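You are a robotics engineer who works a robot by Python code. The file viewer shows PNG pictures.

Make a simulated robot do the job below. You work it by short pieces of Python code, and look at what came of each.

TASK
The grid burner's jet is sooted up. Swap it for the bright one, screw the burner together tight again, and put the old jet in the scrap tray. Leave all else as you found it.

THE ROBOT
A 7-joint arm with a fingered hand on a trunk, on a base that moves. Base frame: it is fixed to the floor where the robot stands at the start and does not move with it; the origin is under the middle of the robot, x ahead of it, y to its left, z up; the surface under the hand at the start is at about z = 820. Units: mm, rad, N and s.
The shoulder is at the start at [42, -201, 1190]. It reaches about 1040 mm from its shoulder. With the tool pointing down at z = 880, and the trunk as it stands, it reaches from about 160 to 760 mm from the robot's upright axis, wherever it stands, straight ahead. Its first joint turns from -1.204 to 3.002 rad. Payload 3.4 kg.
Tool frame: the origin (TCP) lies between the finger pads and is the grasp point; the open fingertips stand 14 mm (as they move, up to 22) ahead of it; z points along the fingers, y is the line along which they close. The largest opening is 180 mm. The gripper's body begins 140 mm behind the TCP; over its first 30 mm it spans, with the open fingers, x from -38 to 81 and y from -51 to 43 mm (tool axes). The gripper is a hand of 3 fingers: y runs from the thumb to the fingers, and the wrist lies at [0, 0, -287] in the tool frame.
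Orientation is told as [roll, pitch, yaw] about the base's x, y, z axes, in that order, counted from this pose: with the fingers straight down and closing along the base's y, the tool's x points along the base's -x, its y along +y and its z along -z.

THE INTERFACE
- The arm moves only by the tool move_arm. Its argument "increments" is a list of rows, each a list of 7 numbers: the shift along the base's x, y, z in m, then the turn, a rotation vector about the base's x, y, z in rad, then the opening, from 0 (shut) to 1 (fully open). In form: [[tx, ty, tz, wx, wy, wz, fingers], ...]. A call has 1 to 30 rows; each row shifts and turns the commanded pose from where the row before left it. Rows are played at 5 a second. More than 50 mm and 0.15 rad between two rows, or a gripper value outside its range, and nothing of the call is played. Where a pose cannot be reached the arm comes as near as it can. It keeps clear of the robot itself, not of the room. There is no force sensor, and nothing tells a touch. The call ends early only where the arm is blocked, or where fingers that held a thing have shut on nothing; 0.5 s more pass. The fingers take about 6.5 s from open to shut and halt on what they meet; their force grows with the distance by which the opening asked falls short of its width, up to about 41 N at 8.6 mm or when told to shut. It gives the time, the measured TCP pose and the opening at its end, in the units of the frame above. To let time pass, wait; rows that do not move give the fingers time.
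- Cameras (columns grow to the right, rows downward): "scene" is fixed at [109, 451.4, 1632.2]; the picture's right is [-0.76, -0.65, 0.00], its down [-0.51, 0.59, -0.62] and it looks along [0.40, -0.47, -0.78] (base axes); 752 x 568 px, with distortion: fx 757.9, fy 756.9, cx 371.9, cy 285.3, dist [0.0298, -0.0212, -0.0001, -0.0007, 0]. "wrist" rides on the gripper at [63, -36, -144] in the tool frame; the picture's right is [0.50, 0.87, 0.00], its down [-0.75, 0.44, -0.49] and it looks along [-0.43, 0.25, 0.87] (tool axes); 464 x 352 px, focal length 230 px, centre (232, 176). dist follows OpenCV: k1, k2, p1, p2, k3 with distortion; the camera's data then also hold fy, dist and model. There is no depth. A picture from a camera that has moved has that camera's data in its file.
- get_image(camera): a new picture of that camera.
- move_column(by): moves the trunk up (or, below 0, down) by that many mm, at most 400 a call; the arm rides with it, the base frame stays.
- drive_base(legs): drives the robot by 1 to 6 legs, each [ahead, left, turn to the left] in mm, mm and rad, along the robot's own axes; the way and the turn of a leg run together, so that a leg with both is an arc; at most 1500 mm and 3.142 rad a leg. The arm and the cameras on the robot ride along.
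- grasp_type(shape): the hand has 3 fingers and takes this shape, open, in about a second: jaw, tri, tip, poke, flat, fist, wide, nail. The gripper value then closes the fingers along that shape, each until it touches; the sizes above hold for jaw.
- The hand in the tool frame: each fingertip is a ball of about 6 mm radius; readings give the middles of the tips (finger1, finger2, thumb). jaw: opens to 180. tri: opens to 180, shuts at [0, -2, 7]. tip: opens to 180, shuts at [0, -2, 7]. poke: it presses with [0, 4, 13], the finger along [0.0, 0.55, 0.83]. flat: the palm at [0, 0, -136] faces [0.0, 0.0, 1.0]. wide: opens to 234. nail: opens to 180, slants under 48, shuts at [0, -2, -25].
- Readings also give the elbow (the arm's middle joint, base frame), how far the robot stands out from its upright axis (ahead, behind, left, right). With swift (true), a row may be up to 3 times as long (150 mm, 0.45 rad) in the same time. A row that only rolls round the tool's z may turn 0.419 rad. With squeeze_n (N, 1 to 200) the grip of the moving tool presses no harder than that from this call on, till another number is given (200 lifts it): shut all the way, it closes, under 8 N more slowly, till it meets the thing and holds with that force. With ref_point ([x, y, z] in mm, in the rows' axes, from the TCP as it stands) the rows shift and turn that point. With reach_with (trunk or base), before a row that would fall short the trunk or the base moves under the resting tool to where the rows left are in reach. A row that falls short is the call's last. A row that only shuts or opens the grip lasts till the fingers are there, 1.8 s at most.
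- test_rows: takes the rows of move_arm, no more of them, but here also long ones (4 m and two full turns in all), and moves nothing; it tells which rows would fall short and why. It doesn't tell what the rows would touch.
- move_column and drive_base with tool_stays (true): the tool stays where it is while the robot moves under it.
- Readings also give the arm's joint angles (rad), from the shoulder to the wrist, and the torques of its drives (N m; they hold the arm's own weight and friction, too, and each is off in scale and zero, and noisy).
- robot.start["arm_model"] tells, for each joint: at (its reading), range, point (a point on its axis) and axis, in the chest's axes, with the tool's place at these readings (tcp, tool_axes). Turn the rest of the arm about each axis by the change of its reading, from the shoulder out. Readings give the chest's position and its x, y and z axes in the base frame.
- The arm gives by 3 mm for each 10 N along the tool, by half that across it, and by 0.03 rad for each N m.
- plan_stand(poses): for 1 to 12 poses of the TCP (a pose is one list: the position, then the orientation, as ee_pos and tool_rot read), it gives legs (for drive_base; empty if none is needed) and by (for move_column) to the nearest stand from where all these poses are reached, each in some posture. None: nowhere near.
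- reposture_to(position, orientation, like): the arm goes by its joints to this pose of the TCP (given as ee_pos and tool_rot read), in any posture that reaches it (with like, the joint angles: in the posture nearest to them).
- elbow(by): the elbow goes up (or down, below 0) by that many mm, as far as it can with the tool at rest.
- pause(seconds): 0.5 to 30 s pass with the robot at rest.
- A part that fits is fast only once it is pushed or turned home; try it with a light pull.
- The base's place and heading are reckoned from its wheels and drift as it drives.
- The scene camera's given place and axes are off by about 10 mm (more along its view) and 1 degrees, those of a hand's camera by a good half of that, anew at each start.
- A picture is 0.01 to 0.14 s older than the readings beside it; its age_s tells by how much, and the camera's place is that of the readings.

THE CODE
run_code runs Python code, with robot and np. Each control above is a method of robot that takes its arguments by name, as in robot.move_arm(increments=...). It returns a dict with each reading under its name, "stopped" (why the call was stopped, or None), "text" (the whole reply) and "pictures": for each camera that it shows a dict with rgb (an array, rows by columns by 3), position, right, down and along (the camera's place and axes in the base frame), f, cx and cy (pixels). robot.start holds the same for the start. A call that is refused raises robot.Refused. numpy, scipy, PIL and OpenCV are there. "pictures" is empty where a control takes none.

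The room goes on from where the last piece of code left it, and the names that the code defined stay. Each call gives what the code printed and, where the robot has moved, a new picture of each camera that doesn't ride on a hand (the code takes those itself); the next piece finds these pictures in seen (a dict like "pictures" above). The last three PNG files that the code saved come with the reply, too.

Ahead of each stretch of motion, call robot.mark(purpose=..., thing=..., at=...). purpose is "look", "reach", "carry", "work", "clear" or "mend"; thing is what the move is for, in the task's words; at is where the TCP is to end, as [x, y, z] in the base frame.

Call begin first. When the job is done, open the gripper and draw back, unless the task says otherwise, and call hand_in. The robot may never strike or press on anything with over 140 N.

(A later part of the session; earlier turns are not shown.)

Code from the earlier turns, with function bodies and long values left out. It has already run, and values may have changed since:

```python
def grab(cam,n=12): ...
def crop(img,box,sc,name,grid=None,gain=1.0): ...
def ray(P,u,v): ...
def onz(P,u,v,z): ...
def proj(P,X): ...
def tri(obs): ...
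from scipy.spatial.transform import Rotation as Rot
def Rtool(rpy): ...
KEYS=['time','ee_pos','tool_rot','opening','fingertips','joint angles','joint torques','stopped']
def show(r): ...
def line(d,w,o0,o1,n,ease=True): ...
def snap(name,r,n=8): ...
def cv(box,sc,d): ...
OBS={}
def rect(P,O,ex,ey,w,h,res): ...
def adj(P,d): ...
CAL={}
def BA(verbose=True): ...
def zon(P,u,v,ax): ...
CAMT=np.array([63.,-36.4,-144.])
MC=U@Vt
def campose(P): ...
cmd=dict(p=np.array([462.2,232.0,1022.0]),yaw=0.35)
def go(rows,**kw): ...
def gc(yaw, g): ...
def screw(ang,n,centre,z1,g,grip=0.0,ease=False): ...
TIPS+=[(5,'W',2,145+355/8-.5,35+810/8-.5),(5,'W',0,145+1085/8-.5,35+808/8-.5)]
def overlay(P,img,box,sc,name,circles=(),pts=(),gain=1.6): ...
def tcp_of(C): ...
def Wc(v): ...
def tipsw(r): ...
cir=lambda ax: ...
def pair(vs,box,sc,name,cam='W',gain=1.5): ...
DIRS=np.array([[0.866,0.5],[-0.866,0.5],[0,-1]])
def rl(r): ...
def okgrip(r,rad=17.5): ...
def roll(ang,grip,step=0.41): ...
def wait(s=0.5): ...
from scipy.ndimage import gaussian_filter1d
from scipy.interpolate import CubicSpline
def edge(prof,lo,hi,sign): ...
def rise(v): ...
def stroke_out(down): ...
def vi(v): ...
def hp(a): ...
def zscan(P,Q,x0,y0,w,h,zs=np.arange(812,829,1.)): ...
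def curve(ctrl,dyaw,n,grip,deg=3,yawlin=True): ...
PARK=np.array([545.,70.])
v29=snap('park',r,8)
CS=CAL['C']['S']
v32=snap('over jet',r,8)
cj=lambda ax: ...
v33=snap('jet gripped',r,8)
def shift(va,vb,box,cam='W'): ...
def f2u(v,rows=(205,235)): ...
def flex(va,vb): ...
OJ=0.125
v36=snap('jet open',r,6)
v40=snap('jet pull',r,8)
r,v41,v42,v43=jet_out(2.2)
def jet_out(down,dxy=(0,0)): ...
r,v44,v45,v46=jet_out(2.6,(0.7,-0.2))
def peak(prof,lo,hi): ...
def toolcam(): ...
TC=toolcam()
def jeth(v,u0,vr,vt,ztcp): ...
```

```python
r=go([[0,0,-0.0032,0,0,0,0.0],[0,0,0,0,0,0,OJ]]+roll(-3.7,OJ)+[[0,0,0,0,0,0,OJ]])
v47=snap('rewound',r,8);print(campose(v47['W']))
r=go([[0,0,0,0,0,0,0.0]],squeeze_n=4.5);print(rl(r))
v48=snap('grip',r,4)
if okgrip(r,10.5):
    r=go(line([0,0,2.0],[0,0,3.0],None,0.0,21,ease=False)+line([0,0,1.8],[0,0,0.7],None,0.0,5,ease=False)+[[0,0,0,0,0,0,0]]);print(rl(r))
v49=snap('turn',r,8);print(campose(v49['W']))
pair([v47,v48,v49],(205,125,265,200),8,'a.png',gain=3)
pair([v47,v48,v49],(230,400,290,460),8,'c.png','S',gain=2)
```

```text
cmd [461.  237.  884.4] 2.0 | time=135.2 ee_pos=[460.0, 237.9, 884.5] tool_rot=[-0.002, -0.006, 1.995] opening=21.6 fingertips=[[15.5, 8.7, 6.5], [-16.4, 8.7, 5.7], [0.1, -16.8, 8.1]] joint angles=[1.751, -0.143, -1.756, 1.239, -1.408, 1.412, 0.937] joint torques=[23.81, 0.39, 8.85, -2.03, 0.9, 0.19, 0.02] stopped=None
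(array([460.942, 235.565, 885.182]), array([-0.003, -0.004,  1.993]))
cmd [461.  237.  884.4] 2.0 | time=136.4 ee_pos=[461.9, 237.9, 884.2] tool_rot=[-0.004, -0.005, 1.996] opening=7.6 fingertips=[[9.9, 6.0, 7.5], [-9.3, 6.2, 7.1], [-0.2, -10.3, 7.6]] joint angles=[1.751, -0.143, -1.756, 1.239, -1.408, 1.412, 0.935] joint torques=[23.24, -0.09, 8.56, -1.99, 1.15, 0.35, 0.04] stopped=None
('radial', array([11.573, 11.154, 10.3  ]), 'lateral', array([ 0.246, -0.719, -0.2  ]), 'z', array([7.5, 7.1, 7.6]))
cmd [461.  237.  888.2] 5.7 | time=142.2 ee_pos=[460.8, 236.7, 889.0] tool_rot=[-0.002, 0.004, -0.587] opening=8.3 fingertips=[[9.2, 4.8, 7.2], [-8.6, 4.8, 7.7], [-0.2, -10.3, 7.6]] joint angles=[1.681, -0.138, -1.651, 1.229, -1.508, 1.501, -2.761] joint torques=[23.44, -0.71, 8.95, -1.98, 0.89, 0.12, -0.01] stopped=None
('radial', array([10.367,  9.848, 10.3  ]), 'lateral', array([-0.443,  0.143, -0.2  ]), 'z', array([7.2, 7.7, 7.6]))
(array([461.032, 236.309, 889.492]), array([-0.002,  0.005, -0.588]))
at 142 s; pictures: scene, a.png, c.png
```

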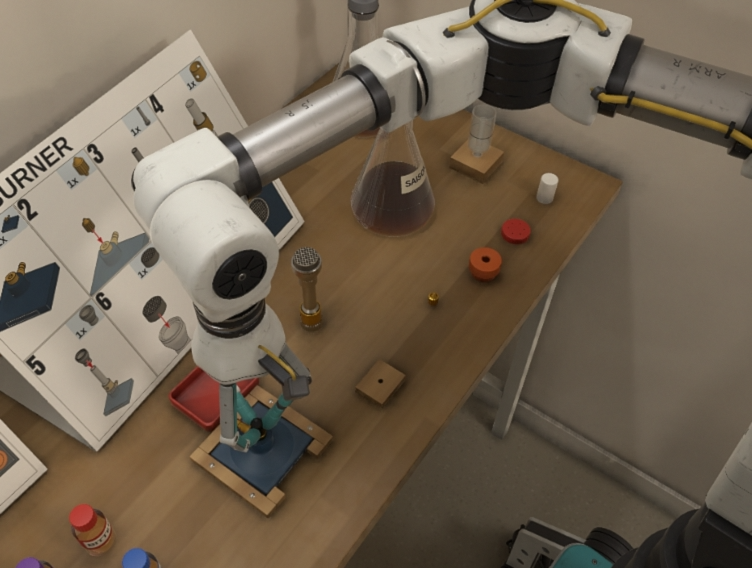

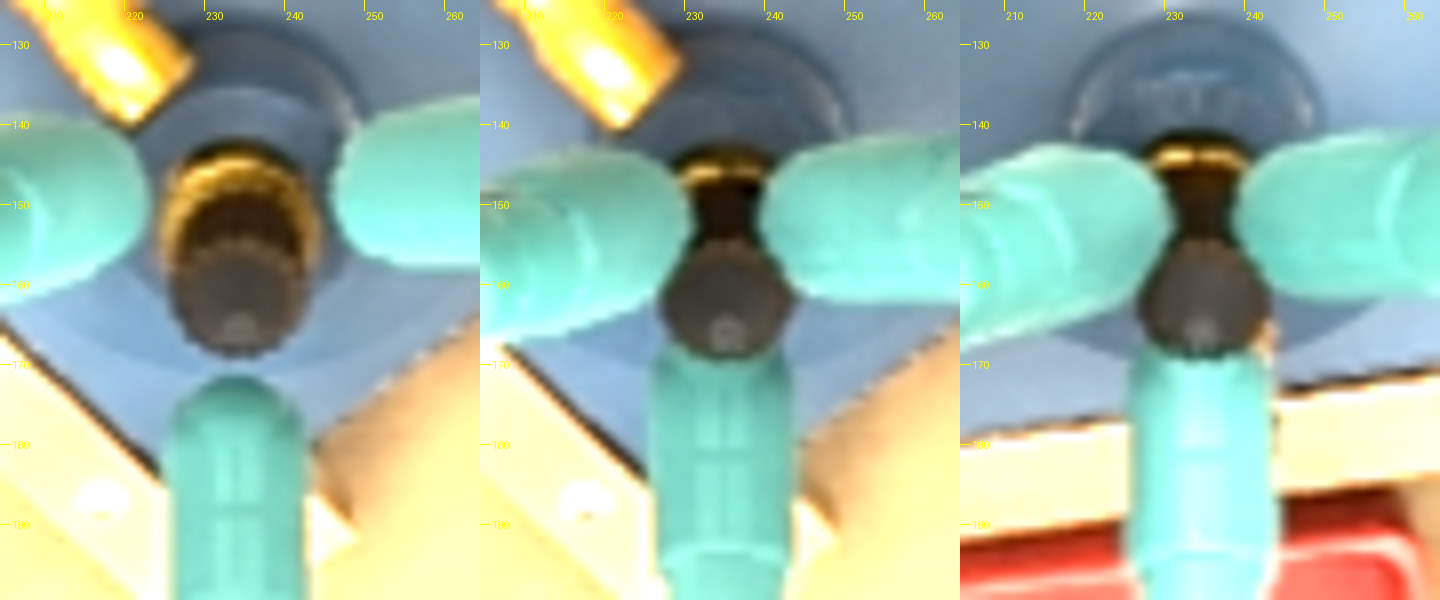

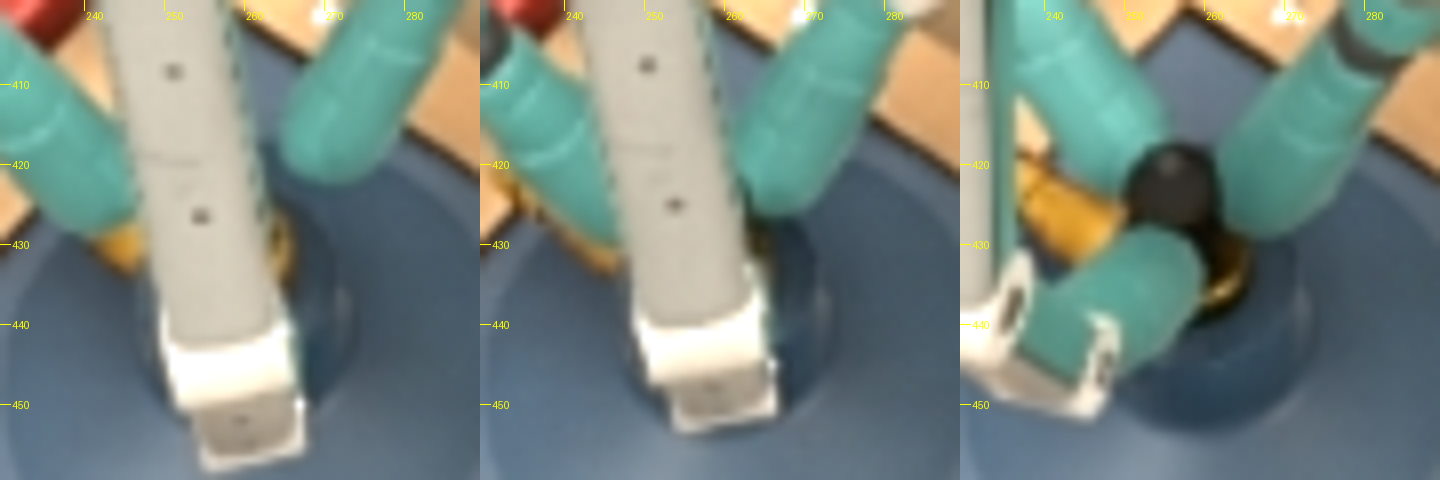

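```python
C=CAL['C']
c1=tri([(CS,165+233/5.5-.5,340+466/5.5-.5),(C[5],522/3-.5,322/3-.5),(C[2],130+393/5-.5,60+575/5-.5)])
c2=tri([(CS,165+28/5.5-.5,340+308/5.5-.5),(C[5],348/3-.5,187/3-.5),(C[2],130+228/5-.5,60+739/5-.5)])
c3=tri([(C[1],145+246/8-.5,35+592/8-.5),(C[5],672/3-.5,100/3-.5),(C[2],130+117/5-.5,60+345/5-.5)])
print(c1,c2,c3,(c2[0]+c3[0])/2)
print(jeth(v47,234,145.6,165.4,884.6),jeth(v49,234,144,165.8,889.2))
# finger joint pins in the tool frame (finger1 plane)
def onplane(P,u,v,n,d):
    o,dd=ray(P,u,v);return o+dd*(d-o@n)/(dd@n)
n1=np.array([0.5,-0.866,0])
for uv in [(180+607/6-.5,115+173/6-.5),(868/2.5-.5,405/2.5-.5)]:
    X=onplane(TC,*uv,n1,7.5);print(X,X[:2]@DIRS[0])
crop(v29['W']['rgb'],(265,260,305,305),20,'a.png',10,1.8)
```

```text
(array([524.184, 260.486, 834.618]), [1.66, 1.24, 2.25]) (array([587.653, 264.754, 835.996]), [0.71, 0.79, 0.88]) (array([529.391, 178.262, 832.971]), [0.28, 0.1, 0.18]) [558.522 221.508 834.483]
(array([145.16, 141.8 , 165.48, 169.3 ]), array([887.78, 882.57, 886.24, 881.09])) (array([144.02, 140.64, 165.84, 169.68]), array([891.33, 886.22, 890.03, 884.98]))
[ 36.129  12.199 -23.628] 37.386856808582635
[ 54.004  22.519 -70.623] 58.026970682323224
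at 142 s; pictures: a.png
```

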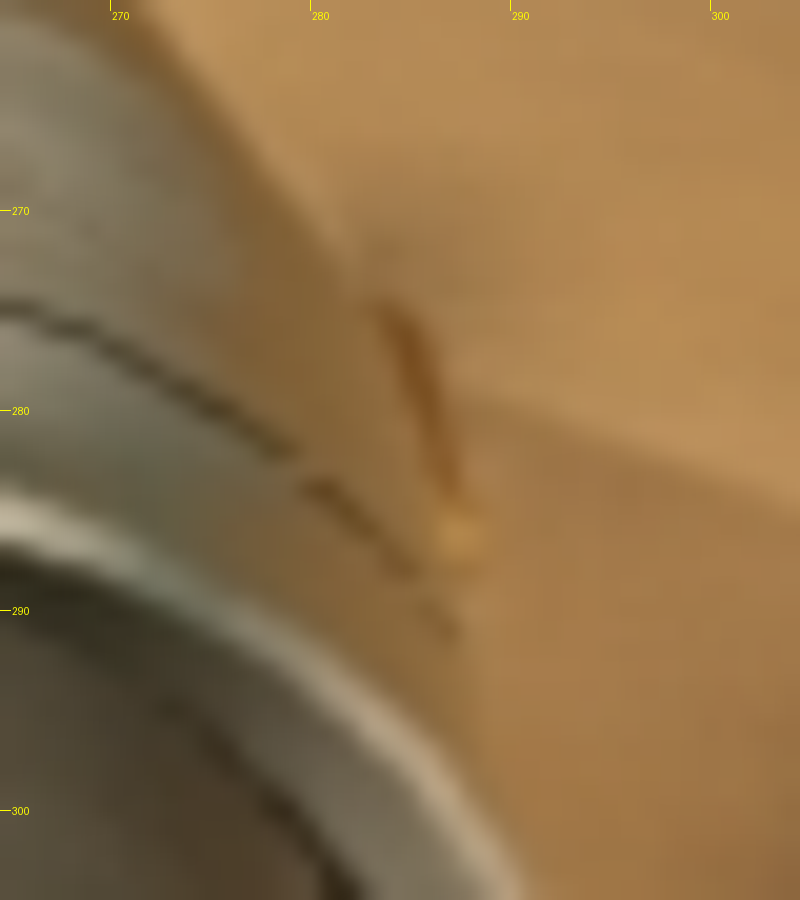

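```python
robot.mark(purpose='carry',thing='sooted jet',at=[558.5,221.5,845])
rows,X=curve([(461,237,900),(461,237,914),(510,229,914),(558.5,221.5,895),(558.5,221.5,865),(558.5,221.5,845)],0,17,0.0)
r=go(rows);print(rl(r))
v50=snap('in tray',r,8)
robot.mark(purpose='clear',thing='sooted jet',at=[558.5,221.5,880])
r=go([[0,0,0,0,0,0,0.17]])
v51=snap('dropped',r,8)
pair([v50,v51],(170,90,300,220),5.5,'a.png',gain=1.8)
crop(v51['S']['rgb'],(235,410,285,460),18,'c.png',10,1.6)
```

```text
cmd [558.5 221.5 845. ] 5.7 | time=144.8 ee_pos=[545.6, 223.3, 896.0] tool_rot=[-0.001, 0.003, -0.596] opening=8.3 fingertips=[[9.9, 5.3, 6.9], [-10.9, 5.6, 7.4], [-0.2, -10.3, 7.6]] joint angles=[1.677, -0.152, -1.646, 0.967, -1.501, 1.522, -3.0] joint torques=[25.95, -0.44, 7.14, -2.05, 0.86, 0.08, 0.07] stopped=None
('radial', array([11.223, 12.239, 10.3  ]), 'lateral', array([-0.36,  0.6 , -0.2 ]), 'z', array([6.9, 7.4, 7.6]))
cmd [558.5 221.5 845. ] 5.7 | time=146.1 ee_pos=[545.7, 223.3, 896.0] tool_rot=[0.001, 0.001, -0.596] opening=31.1 fingertips=[[19.2, 11.0, 8.1], [-18.3, 10.7, 6.9], [0.1, -21.8, 7.3]] joint angles=[1.679, -0.152, -1.646, 0.969, -1.501, 1.522, -2.998] joint torques=[26.11, 0.24, 7.73, -1.49, 0.89, 0.16, 0.06] stopped=None
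at 146 s; pictures: scene, a.png, c.png
```

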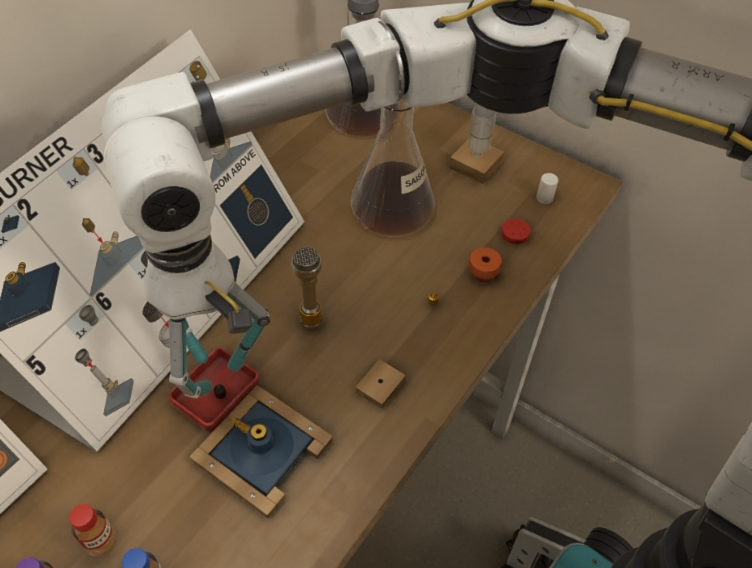

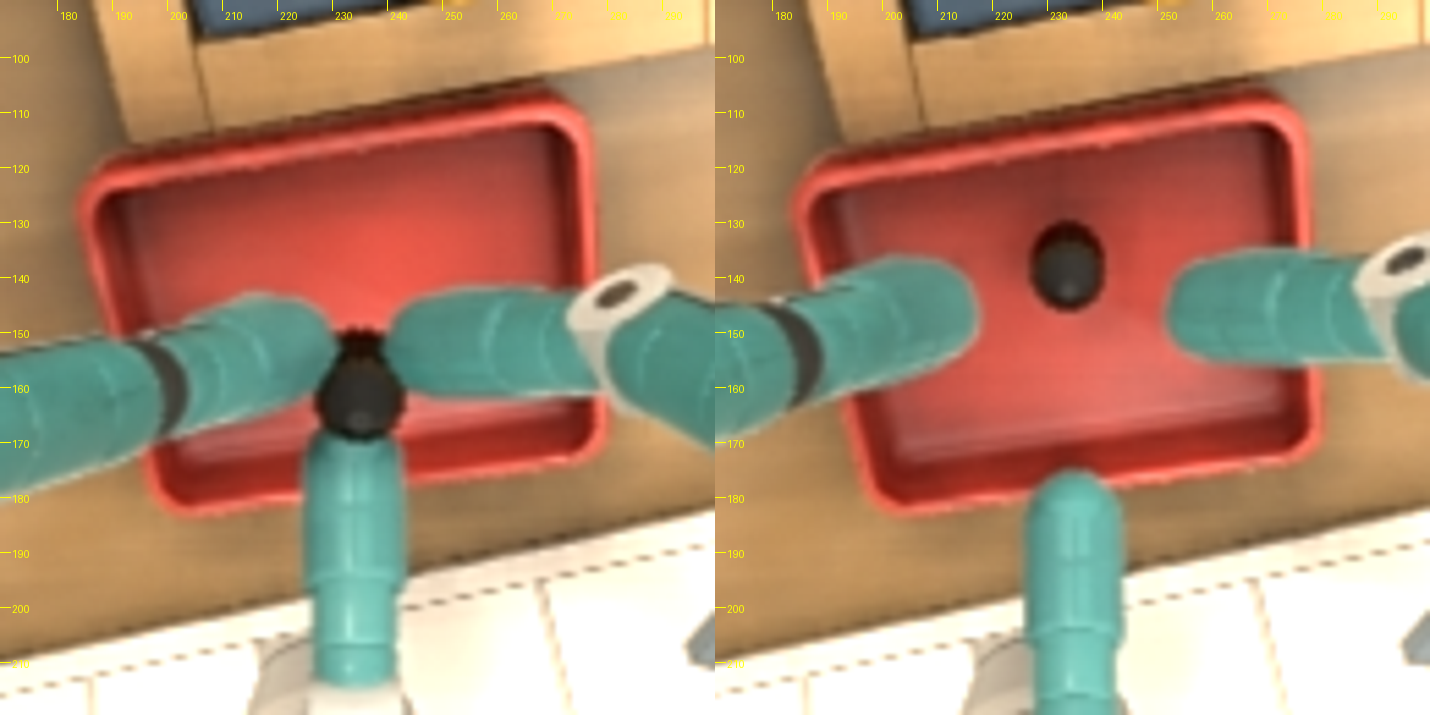

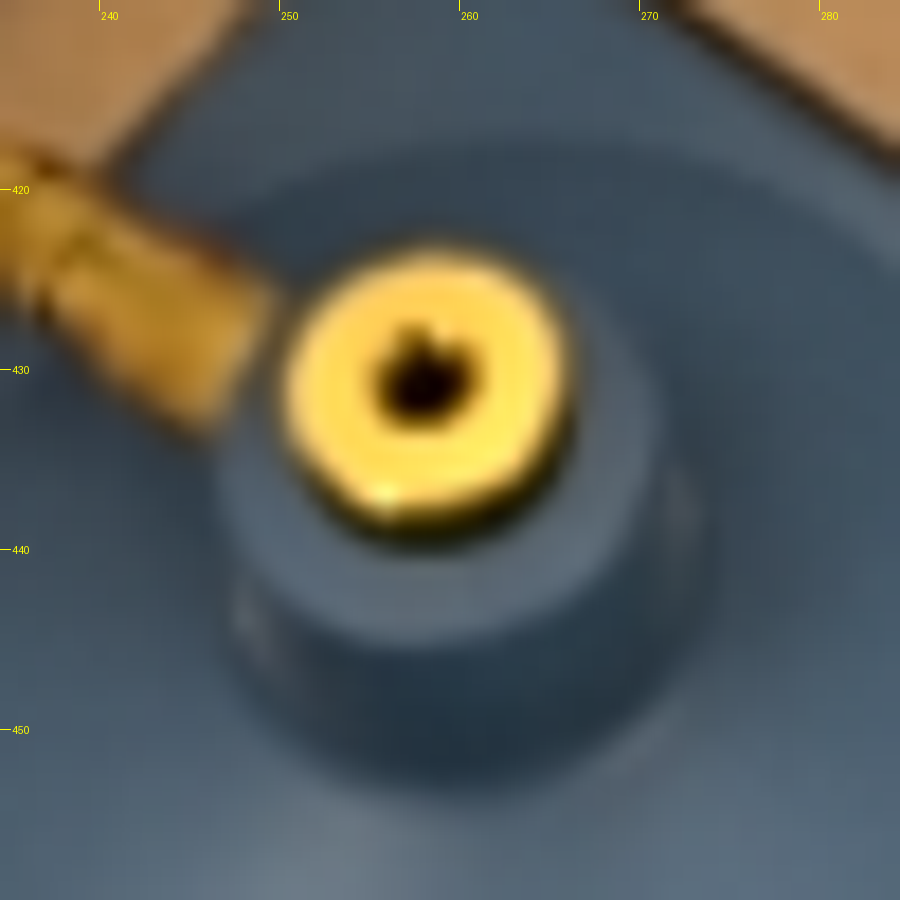

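```python
print(v50['r']['text'][:400])
cmd['p']=np.array([545.7,223.3,896.0]);cmd['yaw']=2*np.pi-0.596
_go=go
def go(rows,tol=7,**kw):
    t=robot.test_rows(increments=rows)['text']
    assert t.startswith('every row is in reach'),t
    r=_go(rows,**kw)
    e=np.linalg.norm(np.array(r['ee_pos'])-cmd['p']);ey=abs((r['tool_rot'][2]-cmd['yaw']+np.pi)%(2*np.pi)-np.pi)
    LAST['r']=r
    if e>tol or ey>0.08 or r['stopped']: print(r['text']);raise RuntimeError('fell short')
    return r
LAST={}
robot.mark(purpose='reach',thing='bright jet',at=[444.3,-58,841])
print(CAL['X']['jet'])
rows,X=curve([(480,215,912),(425,140,920),(425,20,920),(444.4,-58,910),(444.4,-58,872)],5.3-cmd['yaw'],18,0.17)
print(np.min(np.linalg.norm(X[:,:2]-PARK,axis=1)))
r=go(rows)
v52=snap('over new jet',r,10);print(campose(v52['W']))
J=CAL['X']['jet'][:2]
cn=lambda ax:[((*ax,820),3),((*ax,826),6),((*ax,838.5),6),((*ax,844),1)]
overlay(Wc(v52),v52['W']['rgb'],(200,110,270,180),14,'a.png',cn(J),tipsw(r),gain=1.3)
overlay(CS,v52['S']['rgb'],(398,255,468,325),14,'c.png',cn(J),tipsw(r))
crop(v52['W']['rgb'],(0,0,464,352),3,'b.png',20,1.3)
```

```text
time: 144.8
ee_pos: [545.6, 223.3, 896.0]
tool_rot: [-0.001, 0.003, -0.596]
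opening: 8.3
shape: jaw
fingertips: [[9.9, 5.3, 6.9], [-10.9, 5.6, 7.4], [-0.2, -10.3, 7.6]]
joint angles: [1.677, -0.152, -1.646, 0.967, -1.501, 1.522, -3.0]
joint torques: [25.95, -0.44, 7.14, -2.05, 0.86, 0.08, 0.07]
elbow: [416.8, -110.7, 1199.7]
out of reach, approached as far as the arm can: row 11 (row 11: joint 7 a
[444.621 -58.531 832.389]
118.04218031646954
cmd [444.4 -58.  872. ] 5.3 | time=150.2 ee_pos=[445.9, -51.7, 871.2] tool_rot=[-0.004, -0.009, -0.971] opening=31.2 fingertips=[[19.2, 11.0, 8.1], [-18.3, 10.7, 6.9], [0.1, -21.8, 7.3]] joint angles=[1.653, 0.644, -1.66, 1.916, -1.599, 1.491, -2.468] joint torques=[17.31, 11.32, 7.82, -1.11, 0.78, -0.02, -0.04] stopped=None
(array([445.289, -53.436, 871.714]), array([-0.004, -0.007, -0.973]))
at 150 s; pictures: scene, a.png, c.png, b.png
```

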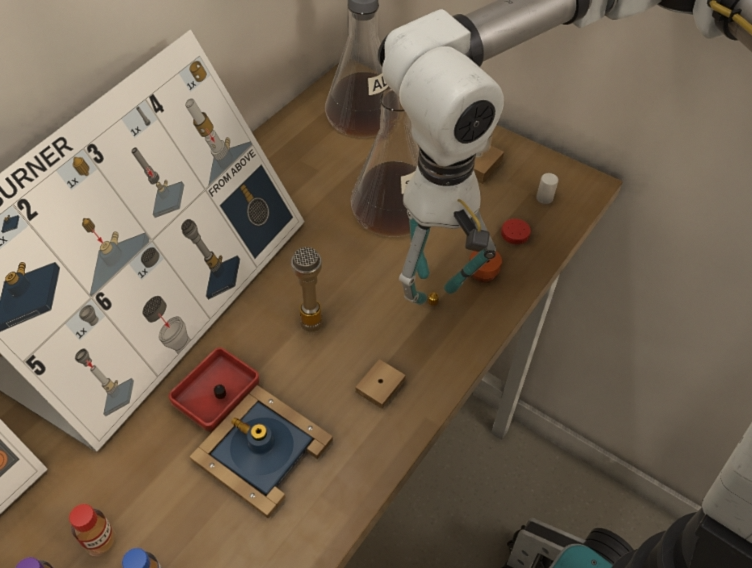

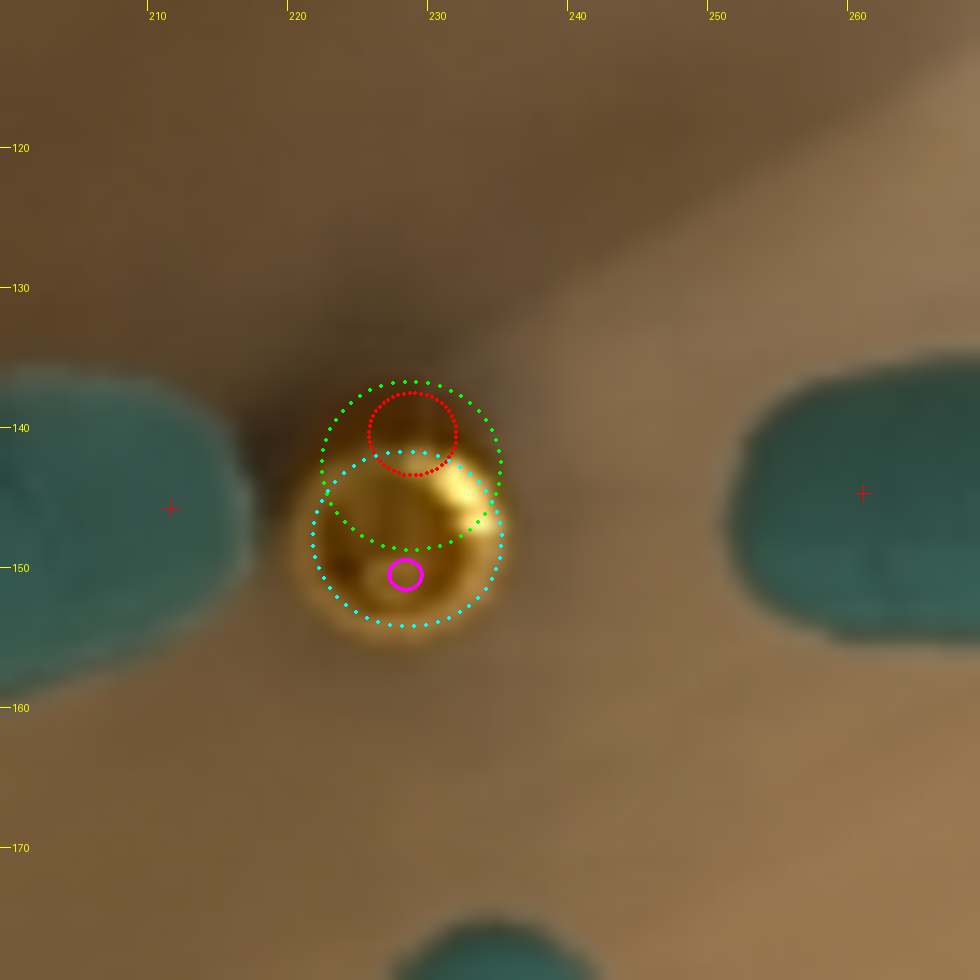

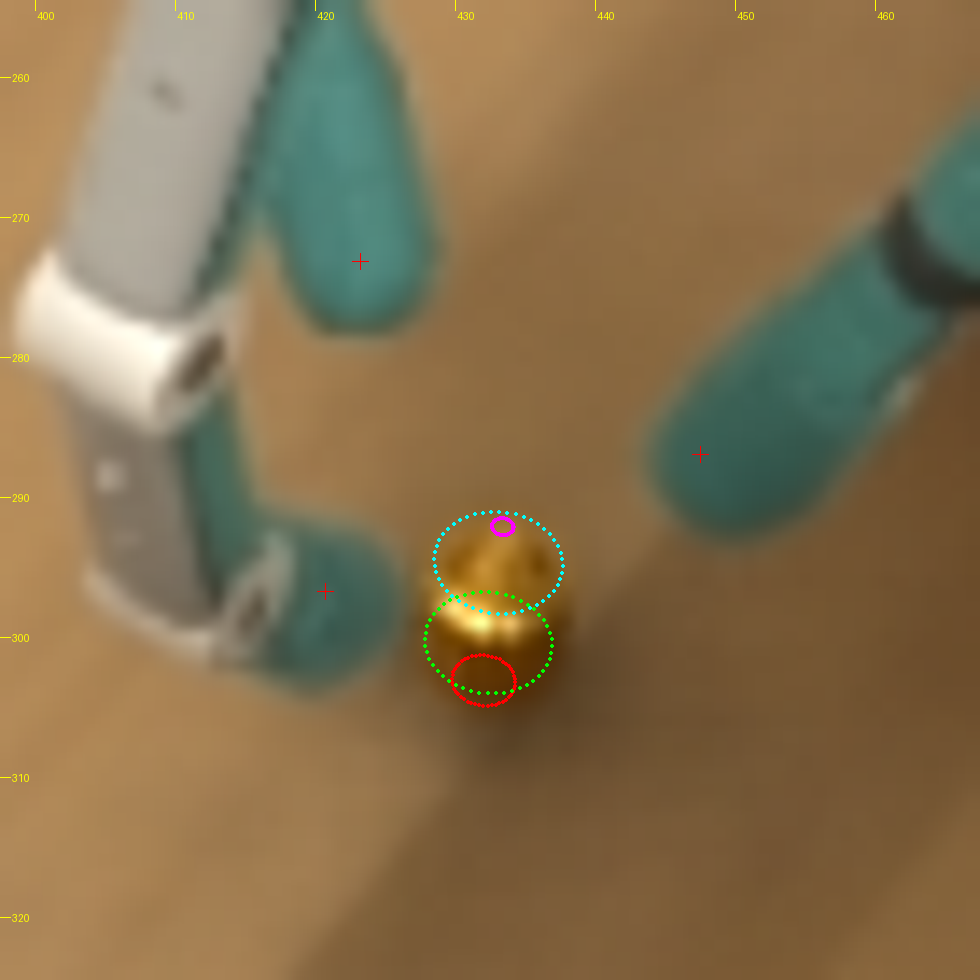

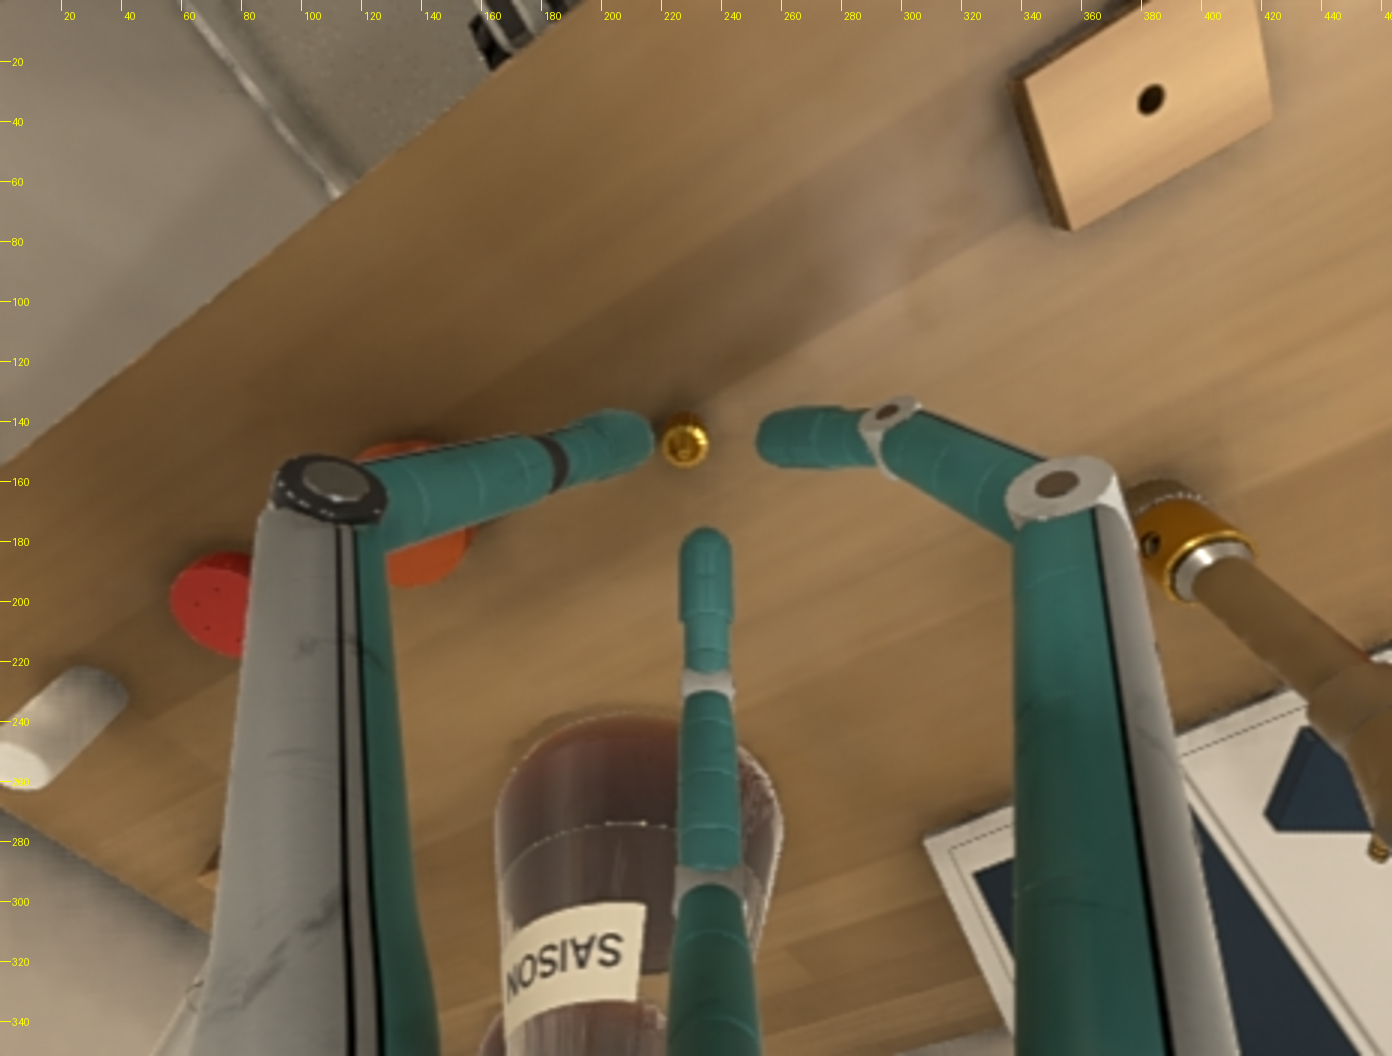

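```python
OBS[vi(v52)]=cv((0,0),3,dict(hole=(1151,99),bB=(1024,80),bA=(1072,231),bC=(1274,118),pA=(922,838),q2=(971,867)))
OBS[vi(v52)].update(jsh=(227.9,148.3),jtip=(227.2,150.8))
OBS['S'].update(jsh=(432.9,296.0),jtip=(433.3,293.2));OBS[0].update(jsh=(186.2,63.2))
TIPS+=[(vi(v52),'S',1,398+362/14-.5,255+262/14-.5),(vi(v52),'S',0,398+322/14-.5,255+608/14-.5),(vi(v52),'S',2,398+722/14-.5,255+468/14-.5)]
BA();CS=CAL['C']['S'];TC=toolcam()
for k in ('jsh','jtip','hole','pA','iA'): print(k,CAL['X'][k])
print(tcp_of(CAL['C'][vi(v52)]))
print(zscan(CS,CAL['C'][vi(v52)],380,-40,50,80))
print(zscan(CS,CAL['C'][vi(v52)],490,-75,40,60))
for nm,(u,v_) in dict(sh=(227.9,148.3),tip=(227.2,150.8)).items():
    for z in (835,837,839,841,843): 
        X=onz(TC,u,v_,871.5-z);print(nm,z,X,Rtool([-0.004,-0.008,-0.972])@X)
```

```text
rms 0.5288164022305115
scene [-6.73  -0.713  6.51 ] [ -8.259   3.195 -13.242] sd [2.063 1.94  1.507] [2.315 2.409 1.958]
wrist [ -1.156   1.534 -14.045] [-1.486 -2.815  4.922] sd [0.517 0.604 0.823] [2.068 2.094 2.24 ]
1 [ 0.228  0.117 -0.006] [-0.598  0.495 -0.283]
0 [-0.36   0.073  0.343] [ 0.204 -1.745  0.639]
2 [ 0.114 -0.155  0.319] [0.796 0.731 0.787]
5 [ 0.403 -0.167 -0.812] [ 0.877  0.314 -0.123]
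21 [-0.055  0.476  0.401] [-1.11  -0.025 -0.049]
25 [-0.055 -0.272 -0.273] [ 0.284  0.129 -0.45 ]
24 [ 0.013 -0.729 -0.444] [1.278 0.036 0.048]
30 [-0.499 -0.291  0.086] [ 0.053 -0.752 -0.564]
53 [ 0.208 -0.227 -0.384] [-0.486  0.554  0.369]
jsh [445.721 -59.33  834.588]
jtip [446.163 -60.308 838.922]
hole [415.484  82.139 830.313]
pA [674.548 -51.23  821.642]
iA [507.729 198.354 829.195]
(array([445.133, -53.024, 871.975]), array([-0.003, -0.007, -0.973]))
(np.float64(815.0), array([0.76, 0.77, 0.77, 0.77, 0.77, 0.76, 0.75, 0.74, 0.73, 0.71, 0.69,
       0.67, 0.65, 0.62, 0.59, 0.56, 0.52]))
(np.float64(826.0), array([0.28, 0.31, 0.34, 0.36, 0.38, 0.4 , 0.41, 0.42, 0.44, 0.46, 0.48,
       0.51, 0.52, 0.53, 0.54, 0.53, 0.52]))
sh 835 [-5.186 -3.186 36.5  ] [  0.335  -6.403 -36.444]
sh 837 [-4.437 -3.569 34.5  ] [ -0.406  -5.982 -34.449]
sh 839 [-3.688 -3.951 32.5  ] [ -1.146  -5.561 -32.453]
sh 841 [-2.939 -4.334 30.5  ] [ -1.887  -5.141 -30.458]
sh 843 [-2.19  -4.717 28.5  ] [ -2.627  -4.72  -28.462]
tip 835 [-7.645 -2.544 36.5  ] [  2.251  -8.072 -36.427]
tip 837 [-6.87  -2.933 34.5  ] [  1.491  -7.634 -34.432]
tip 839 [-6.096 -3.323 32.5  ] [  0.73   -7.196 -32.437]
tip 841 [-5.321 -3.712 30.5  ] [ -0.03   -6.758 -30.441]
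tip 843 [-4.547 -4.101 28.5  ] [ -0.791  -6.32  -28.446]
at 150 s; pictures: none, as the robot has not moved
```

```python
cmd['p']=np.array([445.2,-53.0,871.8])
rows,X=curve([(445.2,-59.2,862),(445.2,-59.2,850),(445.2,-59.2,839)],0,8,0.13)
for row in rows[:4]: row[3]+=0.0005;row[4]+=0.001
r=go(rows+[[0,0,0,0,0,0,0.13]])
v53=snap('at new jet',r,10);print(campose(v53['W']))
ct=[((0,0,2.8),6.2),((0,0,15.3),6.2),((0,0,-2.3),1.3)]
overlay(TC,v53['W']['rgb'],(205,130,265,190),12,'a.png',ct,gain=1.5)
overlay(TC,v50['W']['rgb'],(205,130,265,190),12,'b.png',ct,gain=2.5)
overlay(CS,v53['S']['rgb'],(398,260,468,330),12,'c.png',[],tipsw(r))
```

```text
cmd [445.2 -59.2 839. ] 5.3 | time=152.1 ee_pos=[445.0, -55.2, 840.7] tool_rot=[-0.002, -0.001, -0.975] opening=23.4 fingertips=[[15.2, 9.3, 6.5], [-15.2, 9.3, 7.5], [0.0, -18.4, 7.0]] joint angles=[1.602, 0.681, -1.682, 1.918, -1.648, 1.436, -2.494] joint torques=[11.68, 19.71, 6.7, -1.42, 0.8, -0.02, -0.08] stopped=None
(array([444.679, -56.569, 839.973]), array([-0.004, -0.   , -0.974]))
at 152 s; pictures: scene, a.png, b.png, c.png
```

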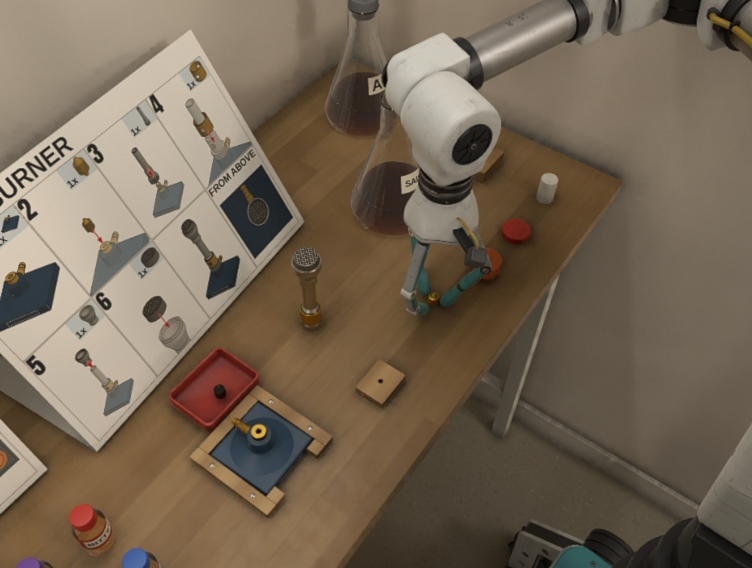

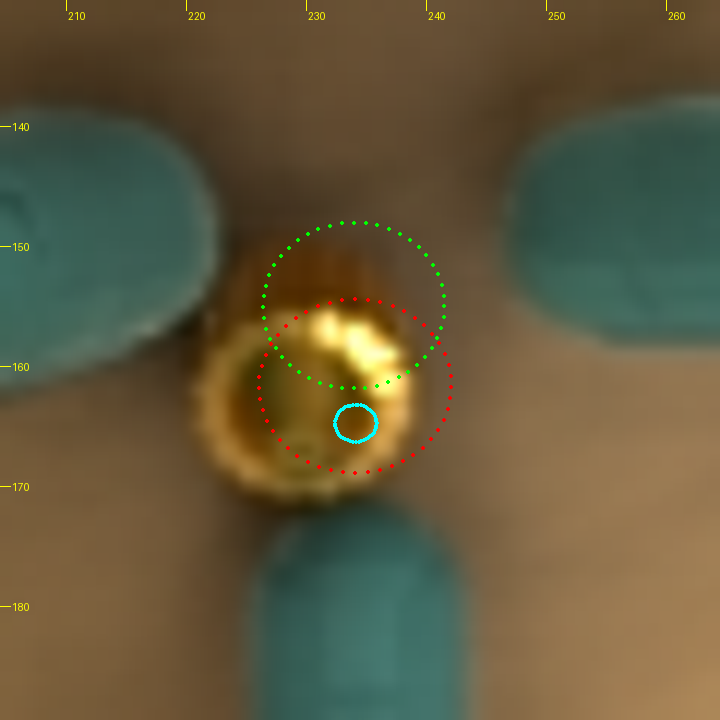

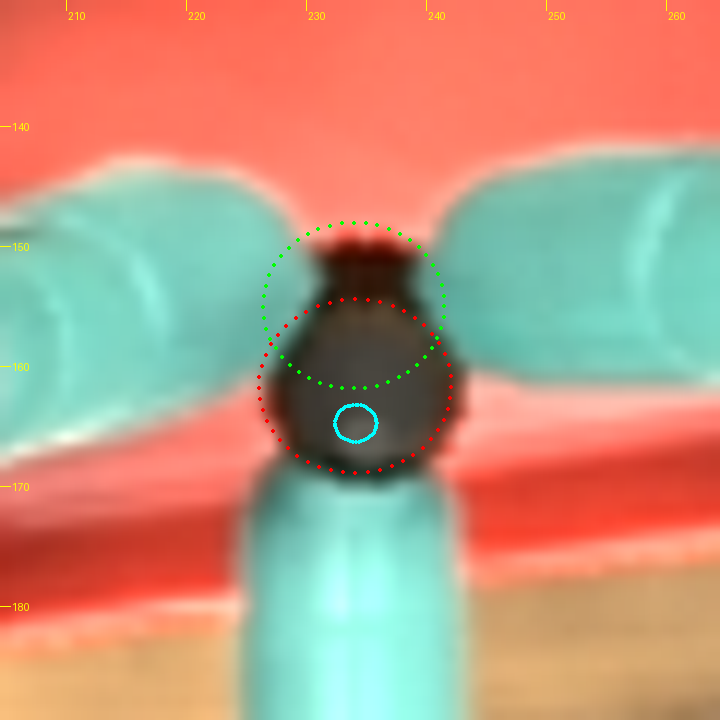

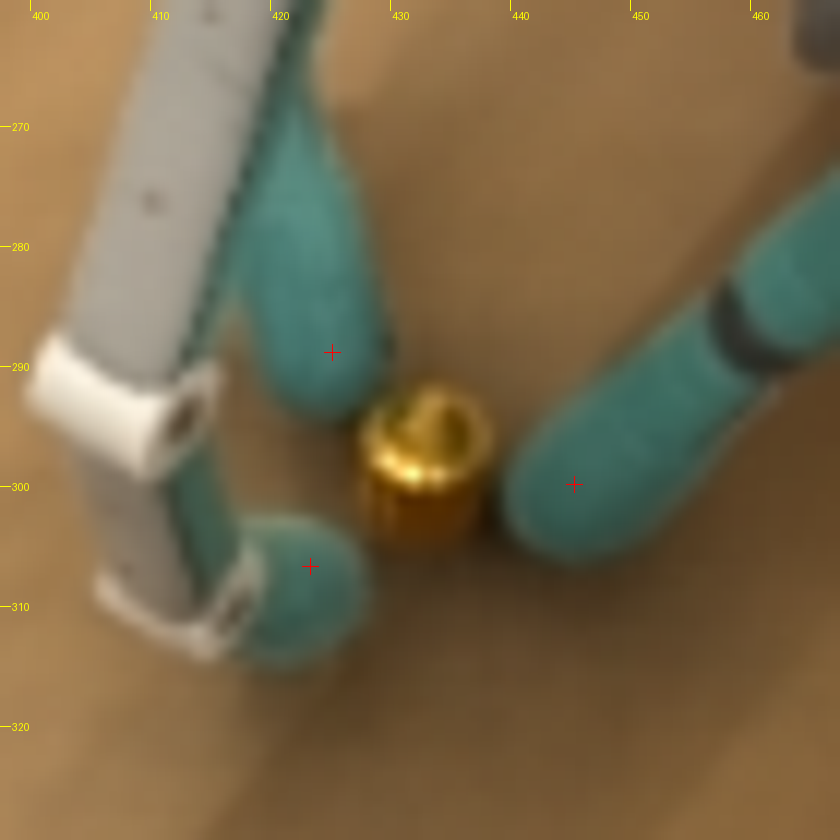

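```python
for v in (v29,v49,v52,v53): print(v['r']['elbow'],v['r']['stands out'],v['r']['chest position'],v['r']['robot x, y, heading'],v['r']['joint torques'])
print(v53['r']['text'])
print('table corner',onz(CS,622,183,820),onz(CS,350,60,820),'skirting',onz(CS,700,512,0),onz(CS,560,432,0))
AM=robot.start['arm_model']
def fk(r):
    q=np.array(r['joint angles'])-np.array(AM['at']);T=np.eye(4);Ps=[];As=[]
    B=np.eye(4);B[:3,:3]=np.array(r['chest axes']).T;B[:3,3]=r['chest position']
    for p,a,d in zip(AM['point'],AM['axis'],q):
        p=np.array(p);a=np.array(a);W=B@T;Ps.append((W@np.r_[p,1])[:3]);As.append(W[:3,:3]@a)
        M=np.eye(4);M[:3,:3]=Rot.from_rotvec(a*d).as_matrix();M[:3,3]=p-M[:3,:3]@p;T=T@M
    return np.array(Ps),np.array(As),(B@T@np.r_[AM['tcp'],1])[:3]
Ps,As,t=fk(v53['r']);print(Ps,As,t)
print('torque per N of wall force at elbow',[round(-np.cross((Ps[3]-Ps[i])/1000,[0,1,0])@As[i],3) for i in range(3)])
```

```text
[426.1, -258.5, 1191.3] [656.0, 255.0, 238.0, 338.0] [27.2, -2.1, 1191.8] [2.0, -0.8, -0.002] [27.25, 0.02, 10.07, -1.12, 0.99, 0.08, 0.04]
[419.0, -115.9, 1199.4] [572.0, 255.0, 298.0, 268.0] [27.0, -1.7, 1190.8] [2.0, -0.8, -0.002] [23.44, -0.71, 8.95, -1.98, 0.89, 0.12, -0.01]
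[368.9, -405.6, 1188.6] [555.0, 255.0, 238.0, 468.0] [26.8, 7.2, 1191.4] [2.0, -0.9, -0.002] [17.31, 11.32, 7.82, -1.11, 0.78, -0.02, -0.04]
[362.5, -418.9, 1173.9] [555.0, 258.0, 238.0, 469.0] [26.8, 19.7, 1191.5] [2.0, -0.9, -0.002] [11.68, 19.71, 6.7, -1.42, 0.8, -0.02, -0.08]
time: 152.1
ee_pos: [445.0, -55.2, 840.7]
tool_rot: [-0.002, -0.001, -0.975]
opening: 23.4
shape: jaw
fingertips: [[15.2, 9.3, 6.5], [-15.2, 9.3, 7.5], [0.0, -18.4, 7.0]]
joint angles: [1.602, 0.681, -1.682, 1.918, -1.648, 1.436, -2.494]
joint torques: [11.68, 19.71, 6.7, -1.42, 0.8, -0.02, -0.08]
elbow: [362.5, -418.9, 1173.9]
joints allow a turn about the tool's z of: [5.411, -0.524]
trunk travel left (down, up): [-298.0, 245.0]
robot x, y, heading: [2.0, -0.9, -0.002]
stands out: [555.0, 258.0, 238.0, 469.0]
chest position: [26.8, 19.7, 1191.5]
chest axes: [[0.997, -0.0013, -0.0775], [-0.0001, 0.9998, -0.0176], [0.0775, 0.0175, 0.9968]]
table corner [ 370.704 -427.44   820.   ] [ 883.073 -380.631  820.   ] skirting [ -21.451 -517.859    0.   ] [ 315.203 -479.135    0.   ]
[[  42.619 -103.484 1193.142]
 [  42.513 -178.366 1194.609]
 [ 132.175 -251.115 1192.255]
 [ 361.165 -396.119 1181.75 ]
 [ 427.677 -300.226 1163.877]
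 [ 441.933  -52.359 1130.405]
 [ 442.133  -52.56  1075.431]] [[ 0.    -1.     0.02 ]
 [-0.043 -0.02  -0.999]
 [ 0.776 -0.63  -0.021]
 [ 0.112  0.106  0.988]
 [ 0.319  0.938 -0.137]
 [-0.947  0.321 -0.005]
 [ 0.004 -0.004 -1.   ]] [442.988 -53.444 843.294]
torque per N of wall force at elbow [np.float64(-0.006), np.float64(0.319), np.float64(-0.003)]
at 152 s; pictures: none, as the robot has not moved
```

```python
KEYS+=['elbow','stands out','chest position']
robot.mark(purpose='mend',thing='elbow off the wall',at=[445,-15,872])
r=_go([[0,0.004,0.014,0,0,0,0.17],[0,0.008,0.014,0,0,0,0.17],[0,0.02,0.005,0,0,0,0.17],[0,0.015,0,0,0,0,0.17]])
v54=snap('relieved',r,6)
crop(v54['W']['rgb'],(0,0,464,352),2.5,'b.png',20,1.3)
```

```text
cmd [445.2 -12.2 872. ] 5.3 | time=153.5 ee_pos=[444.7, -18.7, 871.4] tool_rot=[-0.004, 0.002, -0.984] opening=31.7 fingertips=[[19.6, 10.4, 7.4], [-19.0, 11.2, 7.1], [0.1, -21.5, 6.9]] joint angles=[1.655, 0.531, -1.658, 1.859, -1.587, 1.491, -2.403] joint torques=[22.6, -0.13, 9.41, -0.96, 0.79, 0.03, 0.03] stopped=None elbow=[390.2, -366.0, 1189.9] stands out=[556.0, 256.0, 238.0, 438.0] chest position=[26.5, -2.7, 1190.1]
at 154 s; pictures: scene, b.png
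```

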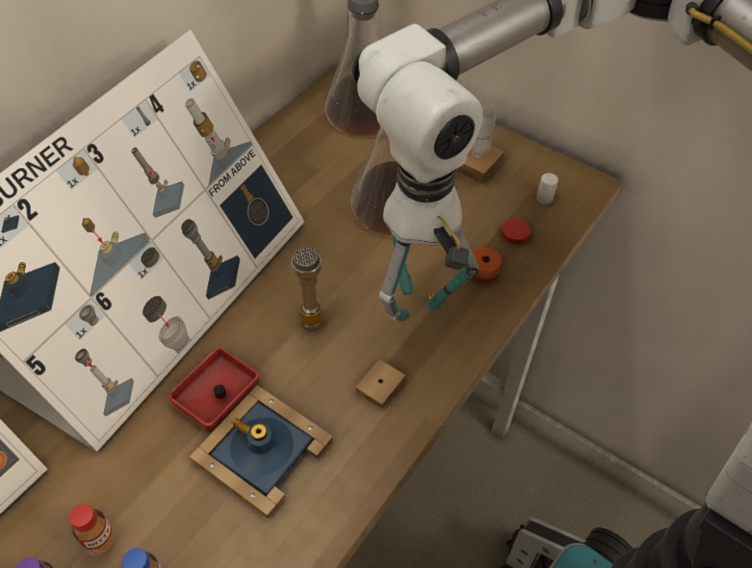

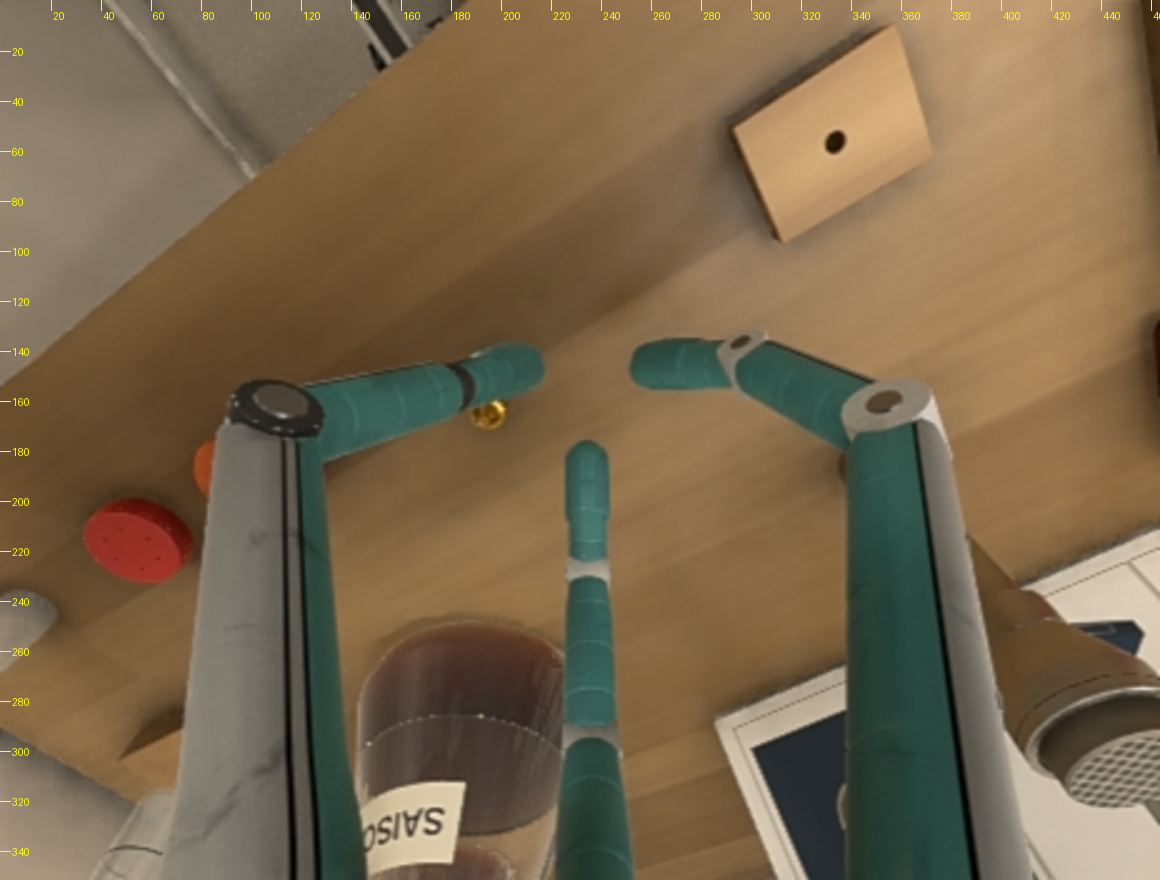

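```python
r=robot.elbow(by=140)
print(' '.join(f"{k}={r.get(k)}" for k in KEYS))
v55=snap('elbow up',r,8);print(campose(v55['W']))
crop(v55['W']['rgb'],(160,125,260,200),10,'b.png',10,1.3)
```

```text
time=155.0 ee_pos=[444.2, -18.9, 871.6] tool_rot=[-0.002, 0.004, -0.984] opening=31.7 fingertips=[[19.6, 10.4, 7.4], [-19.0, 11.2, 7.1], [0.1, -21.5, 6.9]] joint angles=[2.086, 0.396, -2.199, 1.868, -1.267, 1.051, -2.471] joint torques=[22.65, -0.51, 7.7, -3.22, 0.9, 0.02, -0.04] stopped=None elbow=[380.6, -324.9, 1328.5] stands out=[560.0, 256.0, 238.0, 407.0] chest position=[26.4, -4.3, 1190.7]
(array([445.894, -19.446, 870.948]), array([-0.002,  0.006, -0.981]))
at 155 s; pictures: scene, b.png
```

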